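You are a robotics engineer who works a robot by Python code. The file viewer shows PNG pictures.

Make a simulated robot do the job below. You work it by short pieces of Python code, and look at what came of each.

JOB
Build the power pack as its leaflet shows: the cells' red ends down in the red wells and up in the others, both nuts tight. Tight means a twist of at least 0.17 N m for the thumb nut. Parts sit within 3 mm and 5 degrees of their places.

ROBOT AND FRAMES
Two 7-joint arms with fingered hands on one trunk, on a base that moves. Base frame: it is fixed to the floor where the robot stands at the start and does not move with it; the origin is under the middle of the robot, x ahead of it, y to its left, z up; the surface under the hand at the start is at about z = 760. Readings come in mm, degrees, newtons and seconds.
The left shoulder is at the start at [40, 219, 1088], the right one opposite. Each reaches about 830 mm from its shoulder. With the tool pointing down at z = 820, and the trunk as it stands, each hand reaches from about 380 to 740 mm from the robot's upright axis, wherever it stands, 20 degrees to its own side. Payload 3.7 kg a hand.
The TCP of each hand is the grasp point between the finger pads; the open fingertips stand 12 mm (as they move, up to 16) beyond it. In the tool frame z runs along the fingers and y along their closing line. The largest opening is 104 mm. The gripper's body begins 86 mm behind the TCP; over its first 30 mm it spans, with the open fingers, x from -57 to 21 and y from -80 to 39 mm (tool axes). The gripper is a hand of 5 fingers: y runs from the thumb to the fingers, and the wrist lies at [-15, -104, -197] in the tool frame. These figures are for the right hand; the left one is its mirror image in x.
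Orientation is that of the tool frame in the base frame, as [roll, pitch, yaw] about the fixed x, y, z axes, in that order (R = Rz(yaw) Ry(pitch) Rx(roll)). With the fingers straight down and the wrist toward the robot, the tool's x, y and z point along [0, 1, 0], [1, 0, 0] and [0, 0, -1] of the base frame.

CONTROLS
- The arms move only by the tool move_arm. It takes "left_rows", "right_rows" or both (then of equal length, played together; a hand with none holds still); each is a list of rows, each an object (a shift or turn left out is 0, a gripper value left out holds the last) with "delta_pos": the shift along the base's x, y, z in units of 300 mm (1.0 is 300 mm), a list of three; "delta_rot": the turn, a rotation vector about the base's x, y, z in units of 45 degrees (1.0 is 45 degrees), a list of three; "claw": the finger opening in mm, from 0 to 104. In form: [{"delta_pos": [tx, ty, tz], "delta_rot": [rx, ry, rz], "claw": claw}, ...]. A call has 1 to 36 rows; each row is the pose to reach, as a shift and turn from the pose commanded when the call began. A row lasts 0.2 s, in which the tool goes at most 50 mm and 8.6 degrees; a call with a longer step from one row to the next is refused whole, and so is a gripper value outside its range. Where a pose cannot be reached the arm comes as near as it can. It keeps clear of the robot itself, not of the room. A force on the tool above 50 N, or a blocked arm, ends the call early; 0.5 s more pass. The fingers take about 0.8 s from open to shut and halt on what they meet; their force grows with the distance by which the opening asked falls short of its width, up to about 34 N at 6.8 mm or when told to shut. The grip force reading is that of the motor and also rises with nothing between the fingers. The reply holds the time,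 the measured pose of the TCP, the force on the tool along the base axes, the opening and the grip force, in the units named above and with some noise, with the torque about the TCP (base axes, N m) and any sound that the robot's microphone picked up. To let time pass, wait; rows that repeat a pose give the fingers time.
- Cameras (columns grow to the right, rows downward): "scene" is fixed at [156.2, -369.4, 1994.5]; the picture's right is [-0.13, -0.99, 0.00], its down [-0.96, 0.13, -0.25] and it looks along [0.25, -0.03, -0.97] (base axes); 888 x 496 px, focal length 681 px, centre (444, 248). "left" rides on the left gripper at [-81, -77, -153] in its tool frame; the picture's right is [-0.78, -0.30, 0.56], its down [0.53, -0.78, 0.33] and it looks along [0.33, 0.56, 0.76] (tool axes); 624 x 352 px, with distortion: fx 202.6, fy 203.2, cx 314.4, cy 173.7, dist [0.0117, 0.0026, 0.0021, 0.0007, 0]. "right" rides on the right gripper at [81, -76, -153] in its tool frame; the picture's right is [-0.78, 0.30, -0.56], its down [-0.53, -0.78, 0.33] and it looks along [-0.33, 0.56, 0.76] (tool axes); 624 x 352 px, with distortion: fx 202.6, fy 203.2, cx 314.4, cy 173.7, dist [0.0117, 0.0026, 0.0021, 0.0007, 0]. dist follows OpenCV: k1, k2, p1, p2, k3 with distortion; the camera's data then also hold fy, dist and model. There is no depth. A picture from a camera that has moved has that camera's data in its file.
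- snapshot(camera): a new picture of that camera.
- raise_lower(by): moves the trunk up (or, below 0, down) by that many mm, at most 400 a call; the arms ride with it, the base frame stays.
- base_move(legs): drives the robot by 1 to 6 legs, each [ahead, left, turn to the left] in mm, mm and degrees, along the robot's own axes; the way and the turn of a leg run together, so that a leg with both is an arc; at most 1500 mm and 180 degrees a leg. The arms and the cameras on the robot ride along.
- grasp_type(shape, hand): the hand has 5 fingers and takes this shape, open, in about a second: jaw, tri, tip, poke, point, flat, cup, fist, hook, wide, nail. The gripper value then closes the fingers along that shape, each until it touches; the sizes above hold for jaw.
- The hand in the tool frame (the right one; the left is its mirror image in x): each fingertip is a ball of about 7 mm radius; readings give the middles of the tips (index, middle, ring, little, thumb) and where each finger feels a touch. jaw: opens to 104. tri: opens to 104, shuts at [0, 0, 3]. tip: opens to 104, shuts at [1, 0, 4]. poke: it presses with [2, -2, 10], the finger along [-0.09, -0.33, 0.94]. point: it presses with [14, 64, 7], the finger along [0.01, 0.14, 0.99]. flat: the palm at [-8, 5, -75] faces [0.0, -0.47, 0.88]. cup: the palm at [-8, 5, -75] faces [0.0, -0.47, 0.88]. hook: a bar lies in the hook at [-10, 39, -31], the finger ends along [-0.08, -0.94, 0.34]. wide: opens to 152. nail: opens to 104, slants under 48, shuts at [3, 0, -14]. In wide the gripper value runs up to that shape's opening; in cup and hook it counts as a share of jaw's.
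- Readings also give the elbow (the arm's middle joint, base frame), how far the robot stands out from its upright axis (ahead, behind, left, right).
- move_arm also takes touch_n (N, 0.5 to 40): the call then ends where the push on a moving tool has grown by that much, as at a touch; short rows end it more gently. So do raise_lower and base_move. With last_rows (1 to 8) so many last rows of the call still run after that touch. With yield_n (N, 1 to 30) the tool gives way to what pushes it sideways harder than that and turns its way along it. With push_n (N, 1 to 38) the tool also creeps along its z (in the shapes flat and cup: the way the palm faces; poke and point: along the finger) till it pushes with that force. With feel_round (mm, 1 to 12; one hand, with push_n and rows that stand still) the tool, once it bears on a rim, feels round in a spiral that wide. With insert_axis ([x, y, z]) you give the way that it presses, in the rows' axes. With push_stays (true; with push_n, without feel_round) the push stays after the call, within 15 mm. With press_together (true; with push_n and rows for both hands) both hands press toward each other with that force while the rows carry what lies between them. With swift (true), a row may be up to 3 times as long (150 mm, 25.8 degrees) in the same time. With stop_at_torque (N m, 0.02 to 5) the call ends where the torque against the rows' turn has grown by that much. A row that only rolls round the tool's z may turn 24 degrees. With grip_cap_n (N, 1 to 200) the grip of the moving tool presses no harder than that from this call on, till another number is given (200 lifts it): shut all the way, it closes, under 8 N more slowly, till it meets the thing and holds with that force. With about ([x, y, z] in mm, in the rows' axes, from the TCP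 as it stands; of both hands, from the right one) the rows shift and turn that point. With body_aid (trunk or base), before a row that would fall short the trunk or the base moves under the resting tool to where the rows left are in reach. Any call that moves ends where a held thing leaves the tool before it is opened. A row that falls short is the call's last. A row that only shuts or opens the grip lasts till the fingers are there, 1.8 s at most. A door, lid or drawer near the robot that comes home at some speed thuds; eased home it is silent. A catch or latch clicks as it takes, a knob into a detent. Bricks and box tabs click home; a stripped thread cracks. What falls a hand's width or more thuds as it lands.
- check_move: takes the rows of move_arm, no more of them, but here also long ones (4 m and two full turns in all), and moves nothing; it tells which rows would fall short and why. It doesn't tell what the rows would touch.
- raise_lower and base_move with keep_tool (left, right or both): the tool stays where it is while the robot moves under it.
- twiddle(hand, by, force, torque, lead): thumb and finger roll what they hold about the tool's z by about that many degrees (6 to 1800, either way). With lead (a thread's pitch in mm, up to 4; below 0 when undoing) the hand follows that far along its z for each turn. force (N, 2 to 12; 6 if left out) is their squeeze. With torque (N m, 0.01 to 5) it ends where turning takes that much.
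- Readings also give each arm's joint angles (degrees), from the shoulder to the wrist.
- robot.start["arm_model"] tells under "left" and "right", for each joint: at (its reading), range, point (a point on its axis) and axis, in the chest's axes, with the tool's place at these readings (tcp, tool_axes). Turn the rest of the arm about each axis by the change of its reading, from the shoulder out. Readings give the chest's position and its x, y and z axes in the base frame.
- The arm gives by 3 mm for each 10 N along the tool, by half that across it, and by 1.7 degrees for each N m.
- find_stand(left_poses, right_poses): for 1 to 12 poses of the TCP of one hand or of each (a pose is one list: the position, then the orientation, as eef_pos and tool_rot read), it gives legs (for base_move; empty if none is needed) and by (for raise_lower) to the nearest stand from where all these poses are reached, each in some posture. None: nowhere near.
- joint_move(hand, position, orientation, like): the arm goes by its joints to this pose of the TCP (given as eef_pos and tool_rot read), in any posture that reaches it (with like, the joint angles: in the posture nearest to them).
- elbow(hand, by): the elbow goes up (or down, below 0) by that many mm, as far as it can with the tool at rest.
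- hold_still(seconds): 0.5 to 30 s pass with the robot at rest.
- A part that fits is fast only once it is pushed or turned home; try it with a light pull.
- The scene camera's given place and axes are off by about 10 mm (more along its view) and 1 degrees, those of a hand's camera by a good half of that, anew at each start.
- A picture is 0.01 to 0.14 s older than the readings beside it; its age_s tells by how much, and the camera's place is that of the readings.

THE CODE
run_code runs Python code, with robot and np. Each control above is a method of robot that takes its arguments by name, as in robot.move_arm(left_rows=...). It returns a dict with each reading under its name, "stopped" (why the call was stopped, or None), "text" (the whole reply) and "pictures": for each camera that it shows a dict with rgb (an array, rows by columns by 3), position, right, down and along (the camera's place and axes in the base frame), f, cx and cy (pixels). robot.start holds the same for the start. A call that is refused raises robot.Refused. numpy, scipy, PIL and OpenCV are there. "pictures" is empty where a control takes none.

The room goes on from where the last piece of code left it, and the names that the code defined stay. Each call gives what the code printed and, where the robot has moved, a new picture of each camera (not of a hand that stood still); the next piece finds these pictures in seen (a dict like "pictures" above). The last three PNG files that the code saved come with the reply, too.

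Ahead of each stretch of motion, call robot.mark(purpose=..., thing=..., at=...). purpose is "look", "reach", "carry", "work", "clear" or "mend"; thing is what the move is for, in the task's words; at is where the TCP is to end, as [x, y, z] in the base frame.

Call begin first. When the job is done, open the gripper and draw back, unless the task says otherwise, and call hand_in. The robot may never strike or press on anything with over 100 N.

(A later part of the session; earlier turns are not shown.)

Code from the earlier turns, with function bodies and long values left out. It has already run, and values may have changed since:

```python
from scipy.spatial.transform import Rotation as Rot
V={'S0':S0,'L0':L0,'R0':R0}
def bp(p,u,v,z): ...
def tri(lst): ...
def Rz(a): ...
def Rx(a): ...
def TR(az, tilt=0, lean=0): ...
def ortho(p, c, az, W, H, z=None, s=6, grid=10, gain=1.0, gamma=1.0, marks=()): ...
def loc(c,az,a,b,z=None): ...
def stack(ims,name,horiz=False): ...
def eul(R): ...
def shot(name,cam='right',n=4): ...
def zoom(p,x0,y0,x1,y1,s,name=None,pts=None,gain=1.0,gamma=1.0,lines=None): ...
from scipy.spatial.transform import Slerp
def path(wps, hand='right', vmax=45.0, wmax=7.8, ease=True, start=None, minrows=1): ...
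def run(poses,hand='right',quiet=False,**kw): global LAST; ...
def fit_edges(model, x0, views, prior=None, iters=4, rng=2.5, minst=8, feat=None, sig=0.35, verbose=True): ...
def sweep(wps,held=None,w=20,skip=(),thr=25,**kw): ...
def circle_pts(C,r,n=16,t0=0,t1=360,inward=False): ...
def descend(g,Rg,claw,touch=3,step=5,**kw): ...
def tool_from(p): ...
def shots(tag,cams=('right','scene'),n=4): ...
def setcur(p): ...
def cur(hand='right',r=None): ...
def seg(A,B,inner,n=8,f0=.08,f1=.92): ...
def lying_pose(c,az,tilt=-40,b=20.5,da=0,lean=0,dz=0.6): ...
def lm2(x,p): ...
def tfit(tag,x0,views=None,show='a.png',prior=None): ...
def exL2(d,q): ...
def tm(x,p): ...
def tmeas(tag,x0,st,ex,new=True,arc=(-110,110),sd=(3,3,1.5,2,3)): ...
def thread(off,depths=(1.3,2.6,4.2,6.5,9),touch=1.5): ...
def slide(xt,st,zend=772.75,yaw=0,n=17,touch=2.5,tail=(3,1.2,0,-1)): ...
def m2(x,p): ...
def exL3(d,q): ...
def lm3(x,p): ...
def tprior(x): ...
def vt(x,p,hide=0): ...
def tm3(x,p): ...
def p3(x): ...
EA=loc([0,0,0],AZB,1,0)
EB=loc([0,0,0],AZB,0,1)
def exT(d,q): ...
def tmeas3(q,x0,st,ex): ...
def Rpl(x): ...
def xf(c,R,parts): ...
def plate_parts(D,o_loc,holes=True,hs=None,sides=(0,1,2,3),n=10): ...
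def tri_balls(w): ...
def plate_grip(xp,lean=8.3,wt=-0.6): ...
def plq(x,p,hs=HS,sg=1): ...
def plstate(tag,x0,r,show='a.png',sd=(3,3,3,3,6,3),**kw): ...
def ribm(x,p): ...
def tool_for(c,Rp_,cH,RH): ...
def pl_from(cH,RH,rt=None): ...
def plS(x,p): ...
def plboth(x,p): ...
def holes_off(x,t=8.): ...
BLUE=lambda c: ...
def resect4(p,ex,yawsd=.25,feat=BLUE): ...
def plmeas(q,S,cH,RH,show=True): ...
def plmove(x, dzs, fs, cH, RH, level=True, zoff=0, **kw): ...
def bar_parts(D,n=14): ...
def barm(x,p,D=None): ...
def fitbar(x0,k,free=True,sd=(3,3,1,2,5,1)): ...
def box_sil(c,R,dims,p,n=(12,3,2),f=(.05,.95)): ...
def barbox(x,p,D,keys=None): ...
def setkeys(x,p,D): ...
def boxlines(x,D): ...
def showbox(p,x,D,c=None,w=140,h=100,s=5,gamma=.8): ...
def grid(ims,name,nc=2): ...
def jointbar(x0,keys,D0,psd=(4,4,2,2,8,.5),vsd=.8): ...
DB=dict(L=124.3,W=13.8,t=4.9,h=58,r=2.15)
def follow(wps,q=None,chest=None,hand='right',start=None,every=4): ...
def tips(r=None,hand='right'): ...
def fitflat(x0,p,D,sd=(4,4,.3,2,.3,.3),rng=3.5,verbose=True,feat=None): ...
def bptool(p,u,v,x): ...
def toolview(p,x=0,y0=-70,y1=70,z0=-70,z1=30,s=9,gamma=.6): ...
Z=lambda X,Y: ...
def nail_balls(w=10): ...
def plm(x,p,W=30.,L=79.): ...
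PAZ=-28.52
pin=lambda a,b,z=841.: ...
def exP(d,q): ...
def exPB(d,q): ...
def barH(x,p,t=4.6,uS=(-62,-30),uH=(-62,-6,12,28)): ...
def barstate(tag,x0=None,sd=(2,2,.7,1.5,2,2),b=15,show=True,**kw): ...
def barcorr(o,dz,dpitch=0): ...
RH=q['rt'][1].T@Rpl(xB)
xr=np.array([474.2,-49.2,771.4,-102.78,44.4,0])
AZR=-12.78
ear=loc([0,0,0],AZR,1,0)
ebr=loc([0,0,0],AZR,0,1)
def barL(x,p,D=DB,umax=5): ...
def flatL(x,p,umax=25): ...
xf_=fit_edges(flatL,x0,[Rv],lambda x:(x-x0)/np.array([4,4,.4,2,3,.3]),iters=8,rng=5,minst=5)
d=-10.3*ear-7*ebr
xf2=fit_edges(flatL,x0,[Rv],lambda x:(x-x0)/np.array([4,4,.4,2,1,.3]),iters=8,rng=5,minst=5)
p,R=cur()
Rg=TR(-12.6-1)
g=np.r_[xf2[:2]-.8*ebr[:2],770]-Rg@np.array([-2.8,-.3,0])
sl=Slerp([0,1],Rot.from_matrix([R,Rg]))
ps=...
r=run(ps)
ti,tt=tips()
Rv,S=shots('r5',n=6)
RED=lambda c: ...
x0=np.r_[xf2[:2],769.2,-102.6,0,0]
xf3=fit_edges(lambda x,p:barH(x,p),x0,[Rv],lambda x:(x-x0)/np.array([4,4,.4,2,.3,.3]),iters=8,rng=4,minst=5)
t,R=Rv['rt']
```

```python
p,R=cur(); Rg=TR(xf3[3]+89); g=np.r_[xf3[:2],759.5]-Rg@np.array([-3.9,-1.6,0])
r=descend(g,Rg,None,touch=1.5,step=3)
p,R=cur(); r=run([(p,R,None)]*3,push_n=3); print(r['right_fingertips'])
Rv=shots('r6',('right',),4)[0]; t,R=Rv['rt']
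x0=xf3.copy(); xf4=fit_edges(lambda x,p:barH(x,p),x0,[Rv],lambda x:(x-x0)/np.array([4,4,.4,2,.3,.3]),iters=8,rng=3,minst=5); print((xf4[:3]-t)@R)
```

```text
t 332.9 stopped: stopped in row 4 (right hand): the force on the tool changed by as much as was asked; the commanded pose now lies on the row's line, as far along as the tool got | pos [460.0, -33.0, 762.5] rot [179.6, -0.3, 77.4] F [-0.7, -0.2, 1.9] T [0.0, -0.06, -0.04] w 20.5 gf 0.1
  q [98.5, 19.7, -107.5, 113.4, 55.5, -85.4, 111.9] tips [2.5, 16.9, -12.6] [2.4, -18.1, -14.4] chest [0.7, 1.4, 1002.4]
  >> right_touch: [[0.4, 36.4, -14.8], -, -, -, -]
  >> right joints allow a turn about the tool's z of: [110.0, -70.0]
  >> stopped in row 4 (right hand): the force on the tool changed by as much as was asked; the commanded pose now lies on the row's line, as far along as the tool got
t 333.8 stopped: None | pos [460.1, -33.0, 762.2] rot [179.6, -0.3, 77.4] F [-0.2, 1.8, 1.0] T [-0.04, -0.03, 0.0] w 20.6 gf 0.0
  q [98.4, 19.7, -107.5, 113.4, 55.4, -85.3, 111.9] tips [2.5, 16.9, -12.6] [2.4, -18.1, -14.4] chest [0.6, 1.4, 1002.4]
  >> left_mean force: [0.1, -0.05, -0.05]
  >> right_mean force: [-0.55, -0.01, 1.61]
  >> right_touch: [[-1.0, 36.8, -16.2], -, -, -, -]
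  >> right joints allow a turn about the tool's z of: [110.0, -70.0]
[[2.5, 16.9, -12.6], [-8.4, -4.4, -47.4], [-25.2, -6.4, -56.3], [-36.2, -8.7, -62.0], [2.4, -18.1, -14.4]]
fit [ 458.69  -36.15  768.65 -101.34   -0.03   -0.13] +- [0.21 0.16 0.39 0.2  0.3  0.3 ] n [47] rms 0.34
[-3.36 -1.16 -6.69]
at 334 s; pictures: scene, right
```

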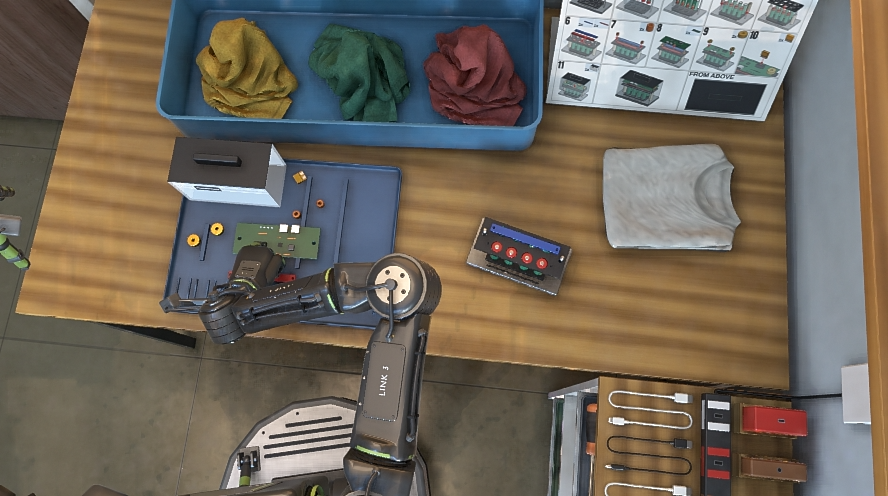

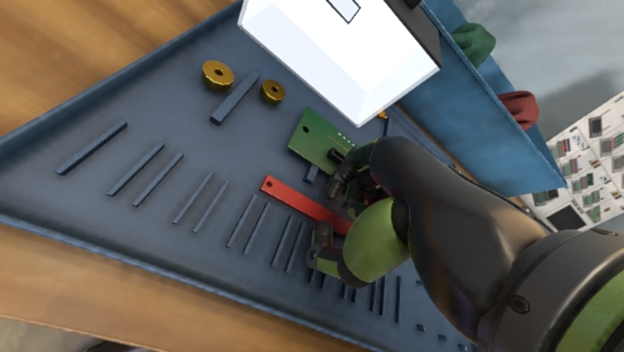

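```python
def pcbm(x,p,D=None):
    D=D or DP; c=np.array(x[:3]);R=Rpl(x);L,W=D['L']/2,D['W']/2;A=lambda u,v,w=0:np.array([u,v,w],float)
    parts=[circle_pts(A(-D['h'],0),D['r'],8),circle_pts(A(D['h'],0),D['r'],8),seg(A(-L,W),A(-20,W),A(0,-4),8),seg(A(50,W),A(L,W),A(0,-4),4),seg(A(-L,-W),A(L,-W),A(0,4),16,.03,.97),seg(A(-L,-W),A(-L,W),A(4,0),8),seg(A(L,-W),A(L,W),A(-4,0),8)]
    X,I,T=xf(c,R,parts)
    if 'um' in p: k=p['um']; return X[k],I[k],T[k]
    return X,I,T
DP=dict(L=158,W=58,h=70,r=3.4)
xp0=np.array([522.5,-68.8,773,-101.9,0,0])
keys=['Rp1','Rb5','Rb10','Lb0','Sb11','Rr1','Rr4','Rr5']
for k in keys:
    V[k].pop('um',None)
    if k[:2]=='Rr':
        X=pcbm(xp0,V[k])[0]; V[k]['um']=((X-xp0[:3])@Rpl(xp0)[:,0])<-30
for i,k in enumerate(keys): V[k]['_i']=i
y0=np.r_[xp0,158,58,70,3.4,np.zeros(3*len(keys))]
def m(y,p):
    x=y[:6].copy(); x[:3]+=y[10+3*p['_i']:13+3*p['_i']]; return pcbm(x,p,dict(L=y[6],W=y[7],h=y[8],r=y[9]))
yp=fit_edges(m,y0,[V[k] for k in keys],lambda y:(y-y0)/np.r_[4,4,4,2,6,2,3,3,1,1,[.9]*(3*len(keys))],iters=8,rng=4,minst=5)
DP=dict(L=yp[6],W=yp[7],h=yp[8],r=yp[9]); xp=yp[:6].copy()
grid([showbox(V[k],xp,dict(DP,t=.01),w=180,h=130,s=3.8) for k in keys[:1]+keys[2:3]+keys[3:7]],'a.png')
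```

```text
fit [ 521.12  -69.5   774.05 -101.77    0.26    0.25  157.34   59.71   69.91    3.2     1.23    0.28   -0.1    -0.11    1.1    -0.12    0.9    -1.29    0.1     0.66   -0.15    0.75    0.56    0.64
    0.13   -0.87    0.02   -0.3    -1.31   -0.64   -0.09   -1.13    0.01   -0.32] +- [0.38 0.35 0.5  0.05 0.21 0.1  0.27 0.14 0.14 0.05 0.37 0.49 0.46 0.39 0.52 0.45 0.39 0.52 0.46 0.38 0.37 0.62 0.41 0.4  0.82 0.49 0.43 0.66 0.53 0.47 0.63 0.52 0.47 0.59] n [60, 60, 60, 60, 60, 28, 28, 28] rms 0.23
at 334 s; pictures: a.png
```

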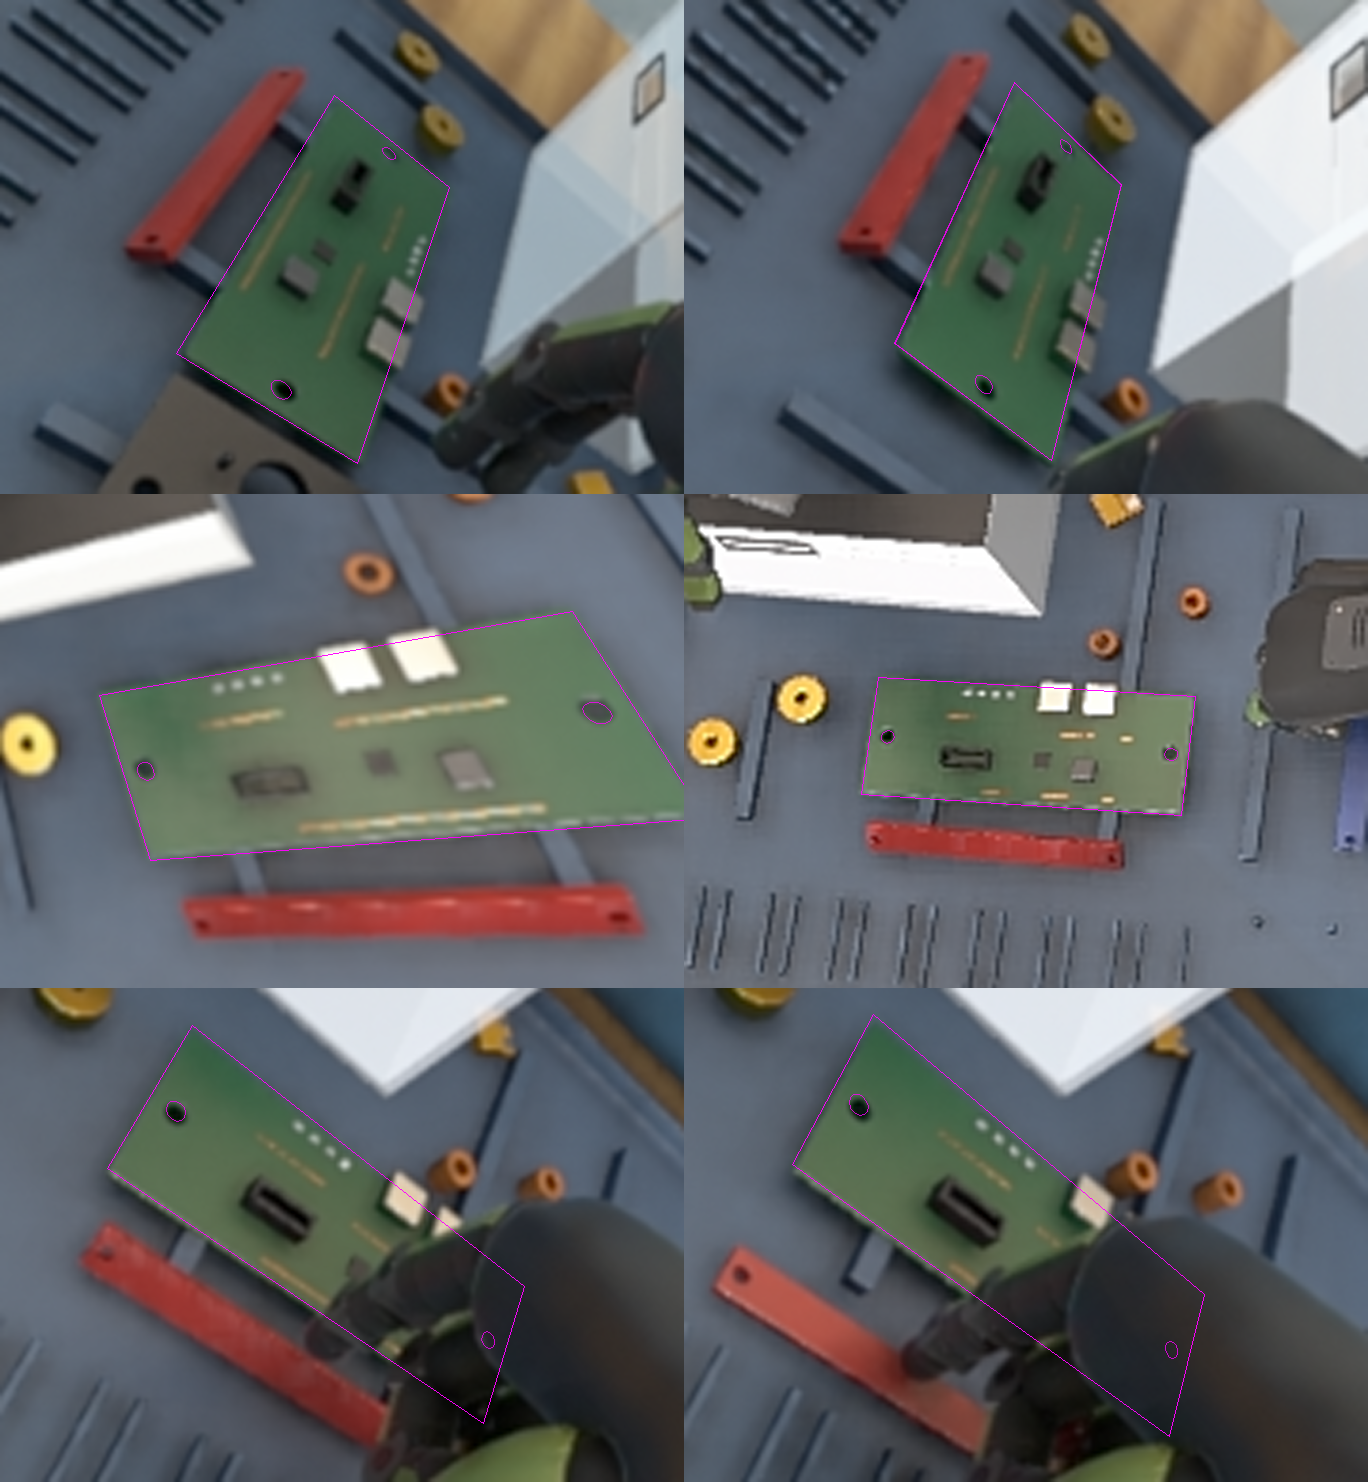

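```python
p,R=cur(); g=p+R@np.array([.3,-4,0])
r=run([(p+(g-p)*.7+[0,0,.7],R,16),(g,R,16)])
p,R=cur(); r=descend(p-[0,0,5.5],R,None,touch=1.5,step=2); print(r['right_fingertips'])
Rv=shots('r7',('right',),4)[0]; t,R=Rv['rt']
x0=xf4.copy(); xf5=fit_edges(lambda x,p:barH(x,p),x0,[Rv],lambda x:(x-x0)/np.array([4,4,.4,2,.3,.3]),iters=8,rng=3,minst=5); print((xf5[:3]-t)@R)
zoom(Rv,230,120,390,270,7,'a.png',gamma=.7)
```

```text
t 334.7 stopped: None | pos [456.0, -31.8, 761.6] rot [179.8, -0.2, 77.3] F [0.1, -0.3, 0.1] T [-0.02, -0.02, -0.03] w 16.5 gf 0.0
  q [98.3, 19.4, -107.4, 113.8, 55.5, -85.7, 112.4] tips [2.8, 14.4, -13.7] [1.7, -15.8, -15.4] chest [0.9, 1.4, 1002.4]
  >> right joints allow a turn about the tool's z of: [80.0, -70.0]
t 336.0 stopped: stopped in row 3 (right hand): the force on the tool changed by as much as was asked; the commanded pose now lies on the row's line, as far along as the tool got | pos [456.0, -31.5, 755.8] rot [179.8, -0.3, 77.3] F [0.4, 0.7, 0.4] T [0.01, 0.02, 0.0] w 15.6 gf 0.0
  q [97.8, 19.4, -107.6, 113.9, 54.9, -85.7, 112.7] tips [2.4, 14.7, -13.4] [1.7, -15.8, -15.4] chest [0.8, 1.4, 1002.4]
  >> right_touch: [[6.4, 11.2, -6.6], -, -, -, -]
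  >> right joints allow a turn about the tool's z of: [80.0, -70.0]
  >> stopped in row 3 (right hand): the force on the tool changed by as much as was asked; the commanded pose now lies on the row's line, as far along as the tool got
[[2.4, 14.7, -13.4], [-9.0, -4.0, -48.3], [-25.5, -7.5, -55.1], [-36.2, -8.7, -62.0], [1.7, -15.8, -15.4]]
fit [ 457.89  -35.85  768.38 -101.26   -0.07   -0.18] +- [0.22 0.16 0.38 0.22 0.3  0.3 ] n [46] rms 0.3
[ -3.92   2.49 -11.92]
at 336 s; pictures: scene, right, a.png
```

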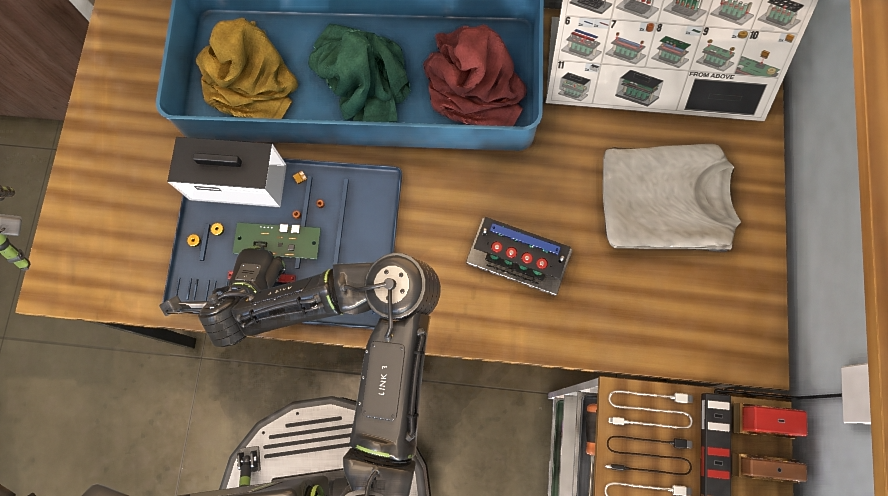

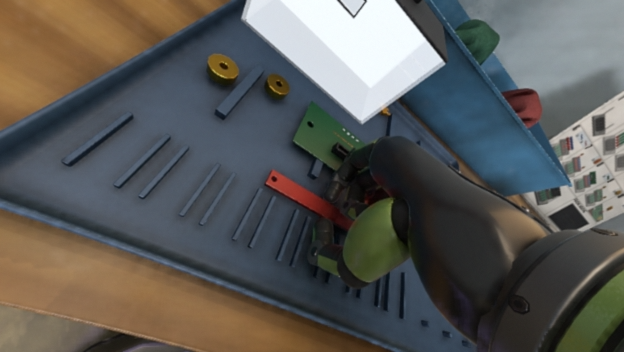

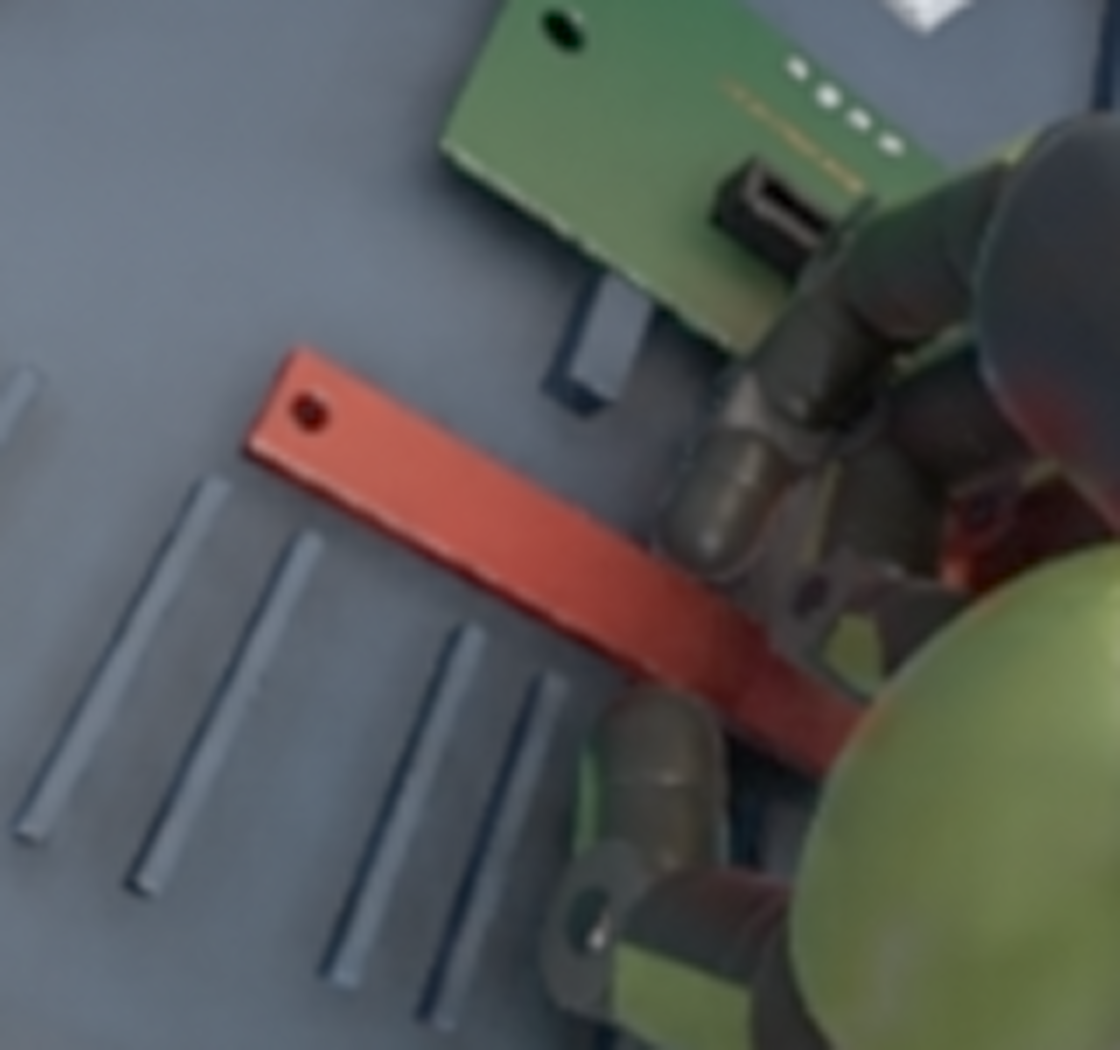

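```python
p,R=cur(); r=run([(p+R@[0,1.2,0],R,0)],push_n=3,grip_cap_n=6); print(r['right_fingertips'])
tgtR=pin(0,-15,830)
robot.mark(purpose='carry',thing='red bus bar',at=list(map(float,tgtR.round())))
p,R=cur(); r=run([(p+[0,0,h],R,0) for h in (4,11,18)])
Rv,S=shots('r8',n=6); t,R=Rv['rt']; x0=pl_from(np.array([-3.9,-1,-11]),RH,Rv['rt'])
x5=fit_edges(lambda x,p:barH(x,p),x0,[Rv],lambda x:(x-x0)/np.array([2,2,.7,2,2,5]),iters=8,rng=4,minst=5); print((x5[:3]-t)@R)
zoom(Rv,230,120,390,270,7,'a.png',gamma=.7,lines=boxlines(np.r_[x5[:2],x5[2]-2.3,x5[3:]],dict(DB,t=4.6)))
```

```text
t 336.7 stopped: None | pos [457.2, -30.8, 757.9] rot [179.8, -0.2, 77.3] F [-0.5, -0.6, -0.4] T [-0.03, -0.03, -0.01] w 10.8 gf 4.8
  q [97.8, 19.5, -107.6, 113.5, 55.0, -85.5, 112.3] tips [3.3, 12.1, -12.5] [1.7, -13.8, -14.9] chest [0.8, 1.4, 1002.4]
  >> right_touch: [[2.4, 6.4, -10.2], -, -, -, [3.7, -7.9, -10.9]]
  >> right joints allow a turn about the tool's z of: [80.0, -70.0]
[[3.3, 12.1, -12.5], [-9.0, -4.0, -48.3], [-25.5, -7.5, -55.1], [-37.3, -8.2, -61.9], [1.7, -13.8, -14.9]]
t 337.8 stopped: None | pos [457.2, -32.4, 775.1] rot [179.8, -0.2, 77.3] F [0.2, -0.8, 0.3] T [0.02, 0.0, 0.03] w 9.3 gf 6.1
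  q [99.5, 20.1, -105.8, 114.1, 57.2, -86.6, 111.0] tips [4.1, 11.1, -13.9] [1.7, -13.8, -14.9] chest [0.9, 1.4, 1002.4]
  >> right_touch: [[-0.3, 6.0, -8.5], -, -, -, [0.0, -8.5, -8.8]]
  >> right joints allow a turn about the tool's z of: [110.0, -250.0]
fit [ 457.76  -37.02  785.74 -103.17   -0.21  -14.6 ] +- [0.31 0.3  0.66 0.98 1.78 1.93] n [46] rms 0.37
[ -3.82   0.86 -10.04]
at 338 s; pictures: scene, right, a.png
```

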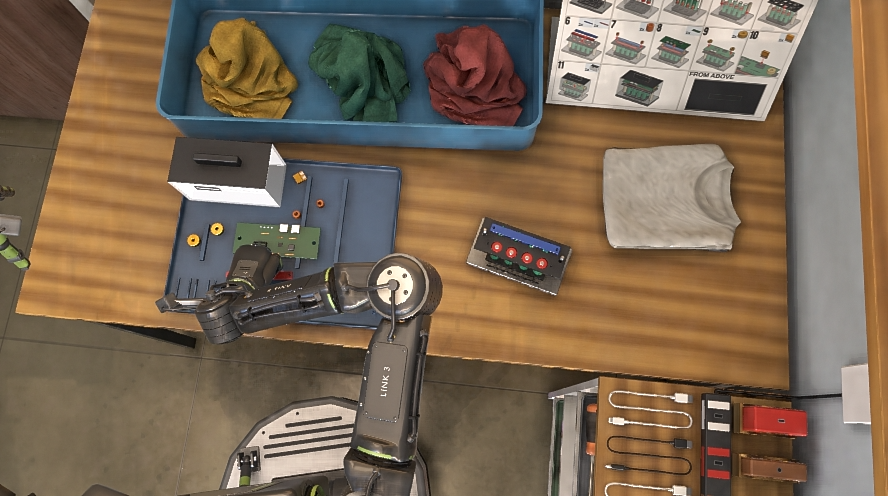

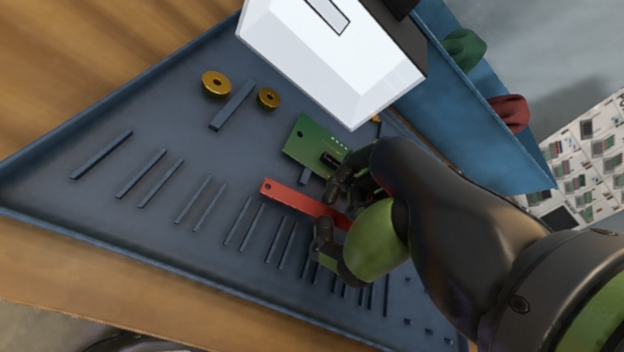

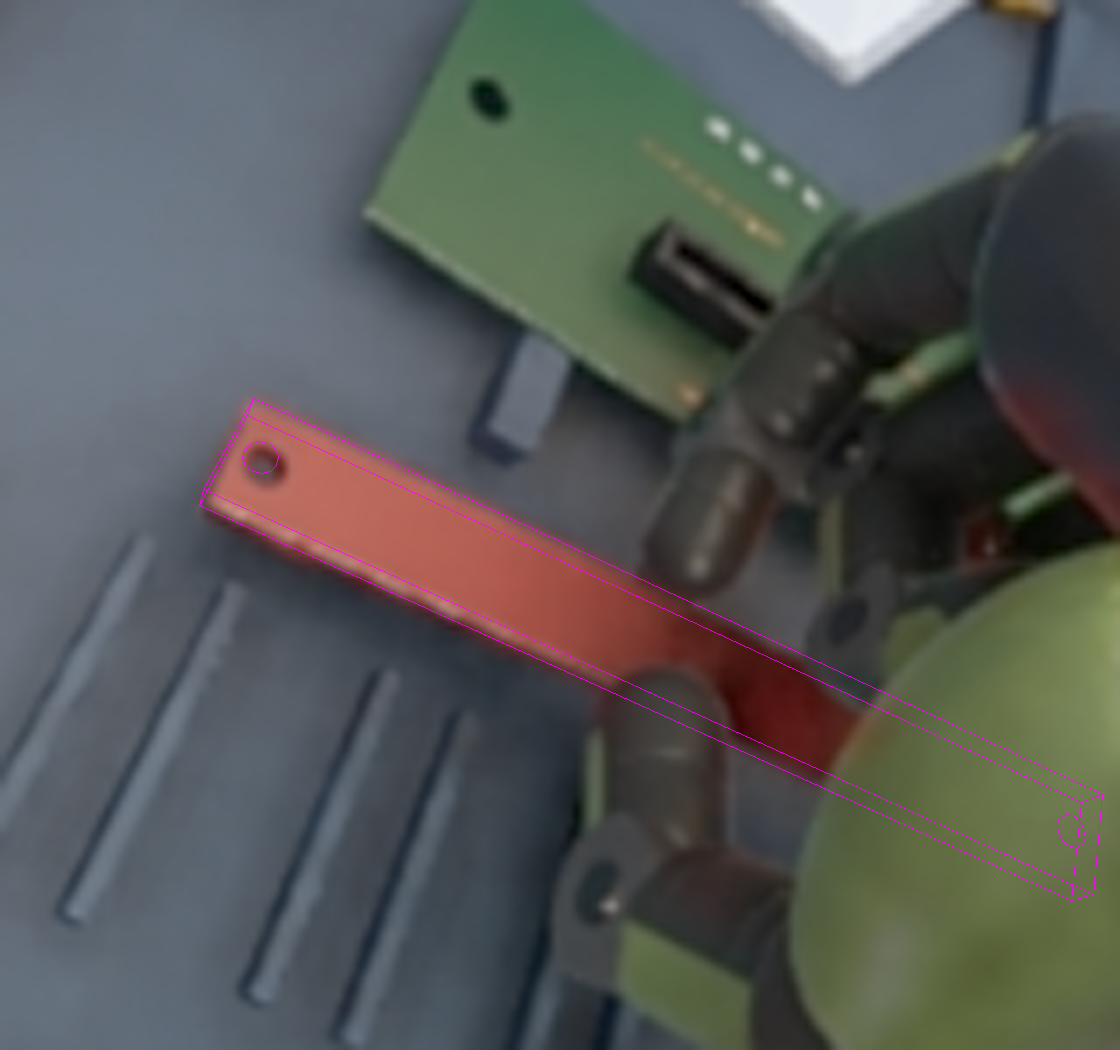

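```python
L=shot('Lr8','left',8); L5=V.get('Lr5')
Z=lambda X,Y:(230+(X+.5)/7-.5,120+(Y+.5)/7-.5)
print('before',bp(V['Rr7'],*Z(310,412),768.6))
for z in (768.6,772,776): print(z,bp(Rv,*Z(263,463),z))
x0=x5.copy(); x0[:3]=t+R@[-3.9,-1.2,-11]; x0[3]=-101.5; x0[5]=-10
def m2(x,p):
    X,I,T=barH(x,p); return X,I,T
x6=fit_edges(m2,x0,[Rv],lambda x:(x-x0)/np.array([.7,2,1,2,3,8]),iters=8,rng=3,minst=5,feat=None); print((x6[:3]-t)@R)
ls=boxlines(np.r_[x6[:3]-Rpl(x6)@[0,0,2.3],x6[3:]],dict(DB,t=4.6))
a=zoom(Rv,245,160,365,245,10,gamma=.7,lines=ls); b=zoom(L,560,205,624,270,10,gamma=.7,lines=ls); c=zoom(S,220,255,300,295,7,gamma=.7,lines=ls)
a.save('a.png'); stack([b,c],'b.png',True)
```

```text
before [469.01  21.05 768.6 ]
768.6 [471.2  17.  768.6]
772 [469.71  18.04 772.  ]
776 [467.96  19.26 776.  ]
fit [ 457.58  -36.68  786.43 -104.05   -2.32  -16.26] +- [0.35 0.39 0.81 1.04 2.3  2.  ] n [46] rms 0.36
[ -3.54   0.62 -10.73]
at 338 s; pictures: a.png, b.png
```

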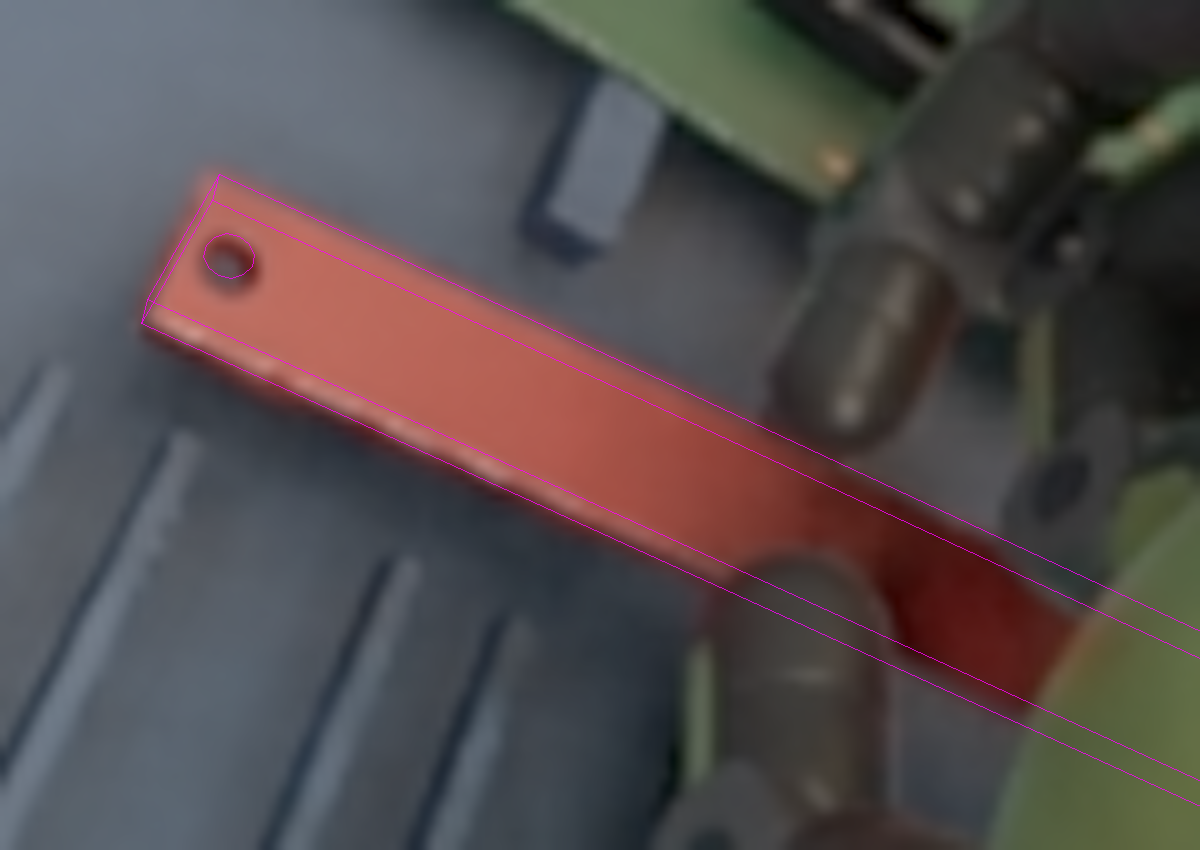

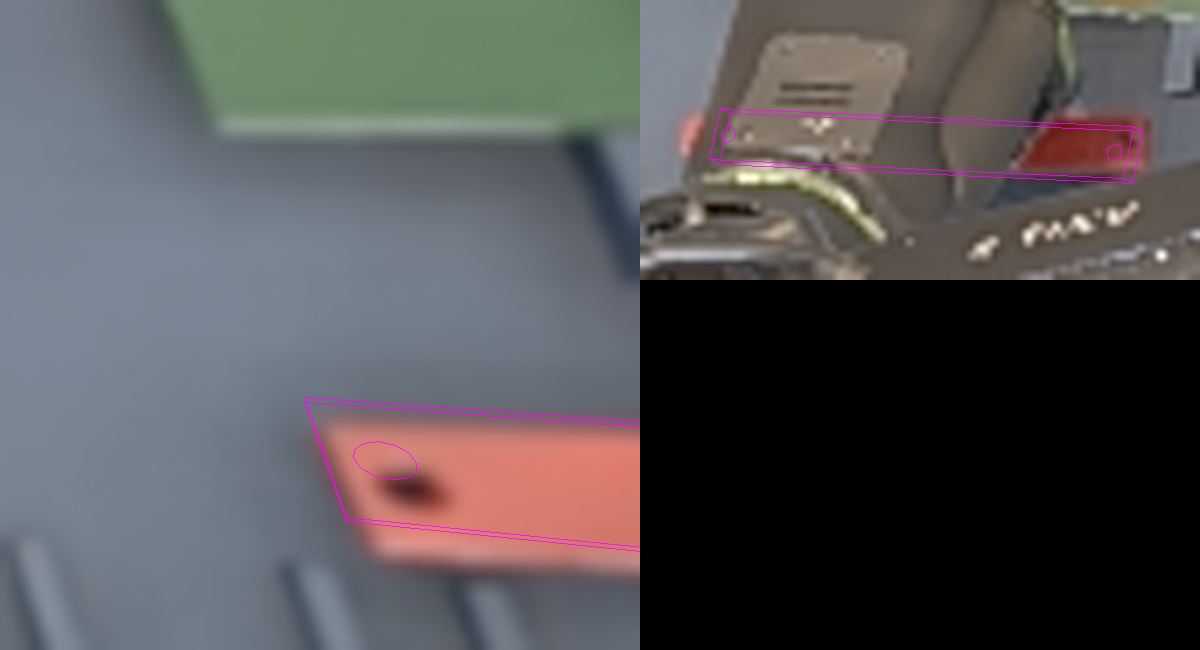

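```python
def onpcb(p,um):
    p.pop('dv',None); p.pop('um',None); X=pcbm(xp,p)[0]; u=(X-xp[:3])@Rpl(xp)[:,0]; p['um']=u<um
    d=fit_edges(lambda d,q:pcbm(np.r_[xp[:3]+d,xp[3:]],q),[0,0,0],[p],lambda d:d/[2,2,.7],iters=6,rng=4,minst=5); p['dv']=np.r_[-d,0,0,0]; return d
onpcb(L,-50); d=onpcb(Rv,-30); Rv['rt']=(tool_from(Rv)[0]-d,tool_from(Rv)[1])
hl=tri([(L,560+41.0-.5,205+48.7-.5),(Rv,245+23.2-.5,160+26.3-.5)]); t,R=Rv['rt']; print(hl,(hl-t)@R)
def barR(x,p,t=4.6):
    c=np.array(x[:3]);R=Rpl(x);L,W=62.15,6.9;A=lambda u,v,w=0:np.array([u,v,w],float)
    hole=lambda u:circle_pts(A(u,0),2.15,10,inward=True)
    if p['cam']=='scene': parts=[seg(A(45,W),A(60,W),A(0,-3),4),seg(A(L,-W,-t),A(L,W,-t),A(-3,0),3,.4,.85),seg(A(-L,-W),A(-L,W),A(3,0),3,.3,.7)]
    elif p['cam']=='left': parts=[hole(-58),seg(A(-62,W),A(-42,W),A(0,-3),5),seg(A(-62,-W),A(-42,-W),A(0,3),5)]
    else: parts=[hole(-58),seg(A(-62,W),A(-10,W),A(0,-3),12),seg(A(-62,-W,-t),A(-12,-W,-t),A(0,3),12),seg(A(16,-W,-t),A(28,-W,-t),A(0,3),3),seg(A(-L,-W),A(-L,W),A(3,0),4,.3,.85)]
    return xf(c,R,parts)
c0=t+R@[-3.9,-1.2,-11]; d=c0-hl; x0=np.r_[c0,np.degrees(np.arctan2(d[1],d[0])),0,-np.degrees(np.arcsin(d[2]/np.linalg.norm(d)))]; print(x0,np.linalg.norm(d))
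x6=fit_edges(barR,x0,[Rv,L,S],lambda x:(x-x0)/np.array([2,2,2,2,4,5]),iters=8,rng=2.5,minst=5,feat=RED); print((x6[:3]-t)@R)
ls=boxlines(np.r_[x6[:3]-Rpl(x6)@[0,0,2.3],x6[3:]],dict(DB,t=4.6))
a=zoom(Rv,245,160,365,245,10,gamma=.7,lines=ls); b=zoom(L,560,205,624,270,10,gamma=.7,lines=ls); c=zoom(S,220,255,300,295,7,gamma=.7,lines=ls)
a.save('a.png'); stack([b,c],'b.png',True)
```

```text
fit [ 1.65 -0.59  0.1 ] +- [0.18 0.26 0.67] n [23] rms 0.17
fit [-0.52 -0.46  0.32] +- [0.46 0.23 0.51] n [28] rms 0.2
[466.49  20.81 780.38] [54.3  -4.   -4.44]
[456.64 -36.64 786.77 -99.73   0.    -6.26] 58.63707737661225
fit [457.75 -35.67 787.62 -98.48  -2.1   -6.46] +- [0.2  0.13 0.51 0.23 2.27 0.59] n [40, 19, 10] rms 0.28
[ -2.71  -0.32 -11.83]
at 338 s; pictures: a.png, b.png
```

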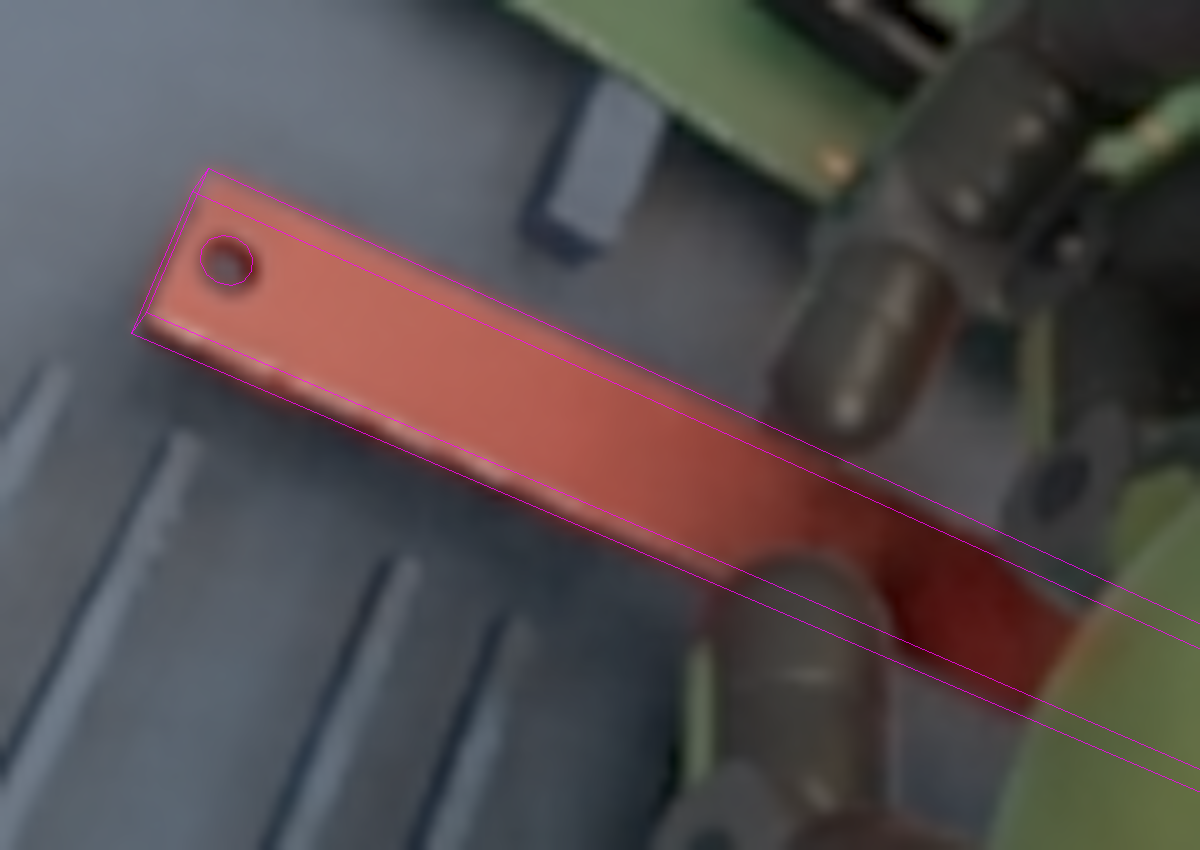

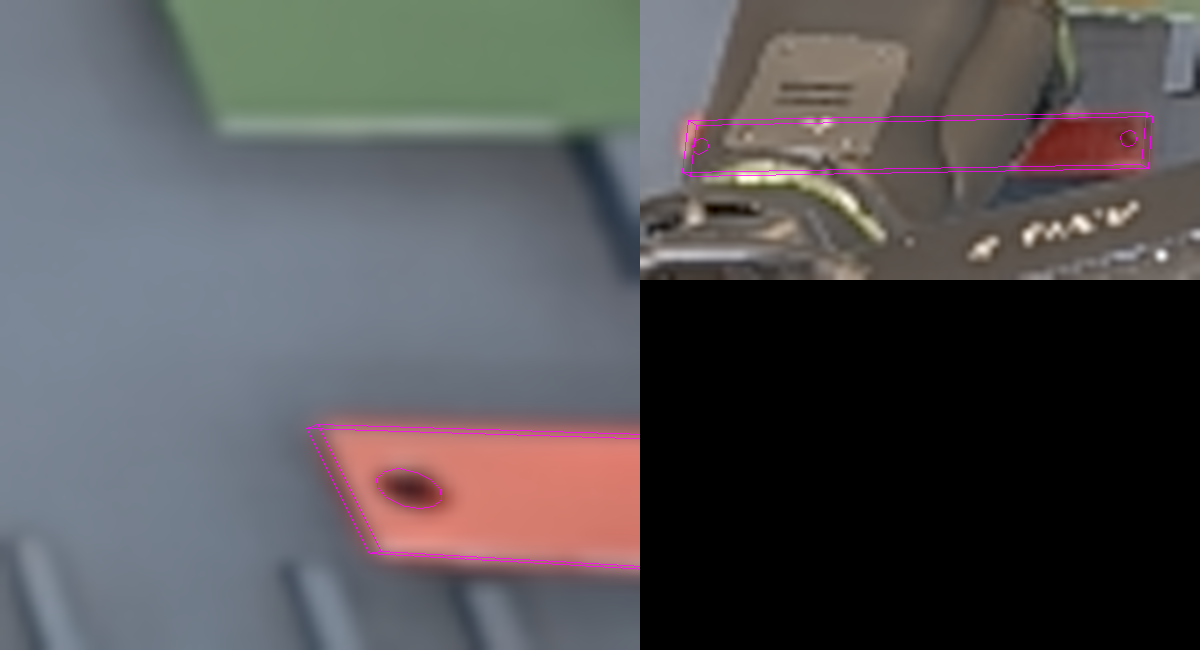

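```python
cH=(x6[:3]-t)@R; RH=R.T@Rpl(x6)
gT,RT_=tool_for(pin(0,-15,857),Rpl([0,0,0,PAZ-90,x6[4],x6[5]]),cH,RH); print(gT,eul(RT_))
heldB=np.array([np.r_[cH+RH@[u,v,-2.3],3.5] for u in np.linspace(-60,60,17) for v in (-4,4)])
p,R=cur()
wps=[(p+[-3,-8,26],R,0),(np.array([440,-190,828.]),Rz(-7)@R,0),(np.array([415,-370,866.]),Rz(-15)@R,0),(gT+[-2,14,14],RT_,0),(gT+[0,0,3],RT_,0)]
sweep(wps,held=heldB,w=10,skip=('tray',))
ps=path(wps,vmax=30,wmax=7)+[(gT+[0,0,1],RT_,0),(gT,RT_,0)]; print(len(ps))
```

```text
[ 419.26 -500.08  845.18] [179.72921831136637, -0.17385872941457162, 57.50263027849109]
clear {'table': (19.4, 0.02), 'studL': (8.9, 1.0), 'plate': (4.3, 1.0), 'N1': (10.3, 1.0), 'studR': (8.5, 1.0), 'N2': (13.5, 1.0), 'N3': (16.7, 1.0), 'F3': (23.8, 1.0), 'F1': (19.4, 1.0), 'F2': (20.7, 1.0), 'N4': (19.7, 1.0), 'tubeL': (19.7, 1.0)} rows 13
20
at 338 s; pictures: none, as the robot has not moved
```

```python
r=run(ps); Rv,S=shots('r9',n=8)
def exPN(d,q):
    A=lambda a,b,z=835.:pin(a,b,z)+d
    return [seg(A(-79,-30),A(-79,30),5*EA,10,.05,.95),seg(A(-79,30),A(-25,30),-5*EB,10,.03,.97),circle_pts(A(-70,0),3.5,6,150,330)]+exL2(d,q)[1:3]
def barN(x,p,t=4.6):
    c=np.array(x[:3]);R=Rpl(x);L,W=62.15,6.9;A=lambda u,v,w=0:np.array([u,v,w],float)
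    hole=lambda u:circle_pts(A(u,0),2.15,10,inward=True)
    if p['cam']=='scene': parts=[hole(-58),seg(A(-62,W),A(-30,W),A(0,-3),8),seg(A(-62,-W,-t),A(-52,-W,-t),A(0,3),3),seg(A(-L,-W),A(-L,W),A(3,0),4,.2,.8)]+([hole(58),seg(A(L,-W),A(L,W),A(-3,0),4,.2,.8),seg(A(56,-W,-t),A(62,-W,-t),A(0,3),2)] if RE else [])
    else: parts=[hole(-58),seg(A(-62,W),A(-10,W),A(0,-3),12),seg(A(10,W),A(22,W),A(0,-3),3),seg(A(-62,-W,-t),A(-52,-W,-t),A(0,3),4),seg(A(-L,-W),A(-L,W),A(3,0),4,.3,.85)]
    return xf(c,R,parts)
def barstateN(tag,x0=None,sd=(2,2,.7,1.5,2,2),b=-15):
    q,s=V['R'+tag],V['S'+tag]; resect4(q,exPN,feat=None); setcur(q)
    x0=pl_from(cH,RH,q['rt']) if x0 is None else np.array(x0)
    x=fit_edges(barN,x0,[q,s],lambda x:(x-x0)/np.array(sd),iters=7,rng=2.5,minst=5,feat=RED)
    R=Rpl(x); o=[]
    for u in (-58,58):
        h=x[:3]+R@[u,0,-4.6]; d=h-pin(u,b); o.append([d@EA,d@EB,d[2]])
    print('x0',x0,'\nhole bottoms - pin tops (a,b,z)',np.round(o,2).tolist()); print('in hand',(x[:3]-q['rt'][0])@q['rt'][1])
    ls=boxlines(np.r_[x[:3]-R@[0,0,2.3],x[3:]],dict(DB,t=4.6))+[[pin(u,b,835),pin(u,b,841)] for u in (-58,58)]+[[pin(-79,-30,835),pin(-79,30,835),pin(0,30,835)]]
    zoom(q,230,140,370,250,9,'a.png',gamma=.6,lines=ls); zoom(s,470,215,580,290,12,'b.png',gamma=.7,lines=ls)
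    return x,np.array(o)
RE=True; xR,o=barstateN('r9')
```

```text
t 342.9 stopped: None | pos [419.2, -499.6, 844.4] rot [179.7, 0.0, 57.7] F [0.6, 0.6, -0.4] T [-0.01, 0.0, 0.01] w 9.2 gf 6.2
  q [109.9, 93.4, -101.5, 113.6, 62.3, -75.6, 54.5] tips [4.1, 11.1, -13.9] [3.5, -13.3, -14.2] chest [-0.6, -0.4, 1002.2]
  >> right_touch: [[0.1, 6.0, -8.6], -, -, -, [0.2, -7.4, -8.2]]
  >> right joints allow a turn about the tool's z of: [140.0, -190.0]
fit [ 1.64 -2.33 -3.63 -0.08] +- [0.15 0.14 0.37 0.11] n [42] rms 0.35
fit [ 416.81 -499.38  857.23 -121.02   -2.25   -7.33] +- [0.19 0.22 0.55 0.36 1.6  0.85] n [33, 32] rms 0.37
x0 [ 416.21 -498.84  858.85 -118.28   -2.13   -6.8 ] 
hole bottoms - pin tops (a,b,z) [[-1.04, 0.39, 4.27], [-2.11, -4.63, 19.07]]
in hand [ -2.84   0.46 -10.21]
at 343 s; pictures: scene, right, a.png, b.png
```

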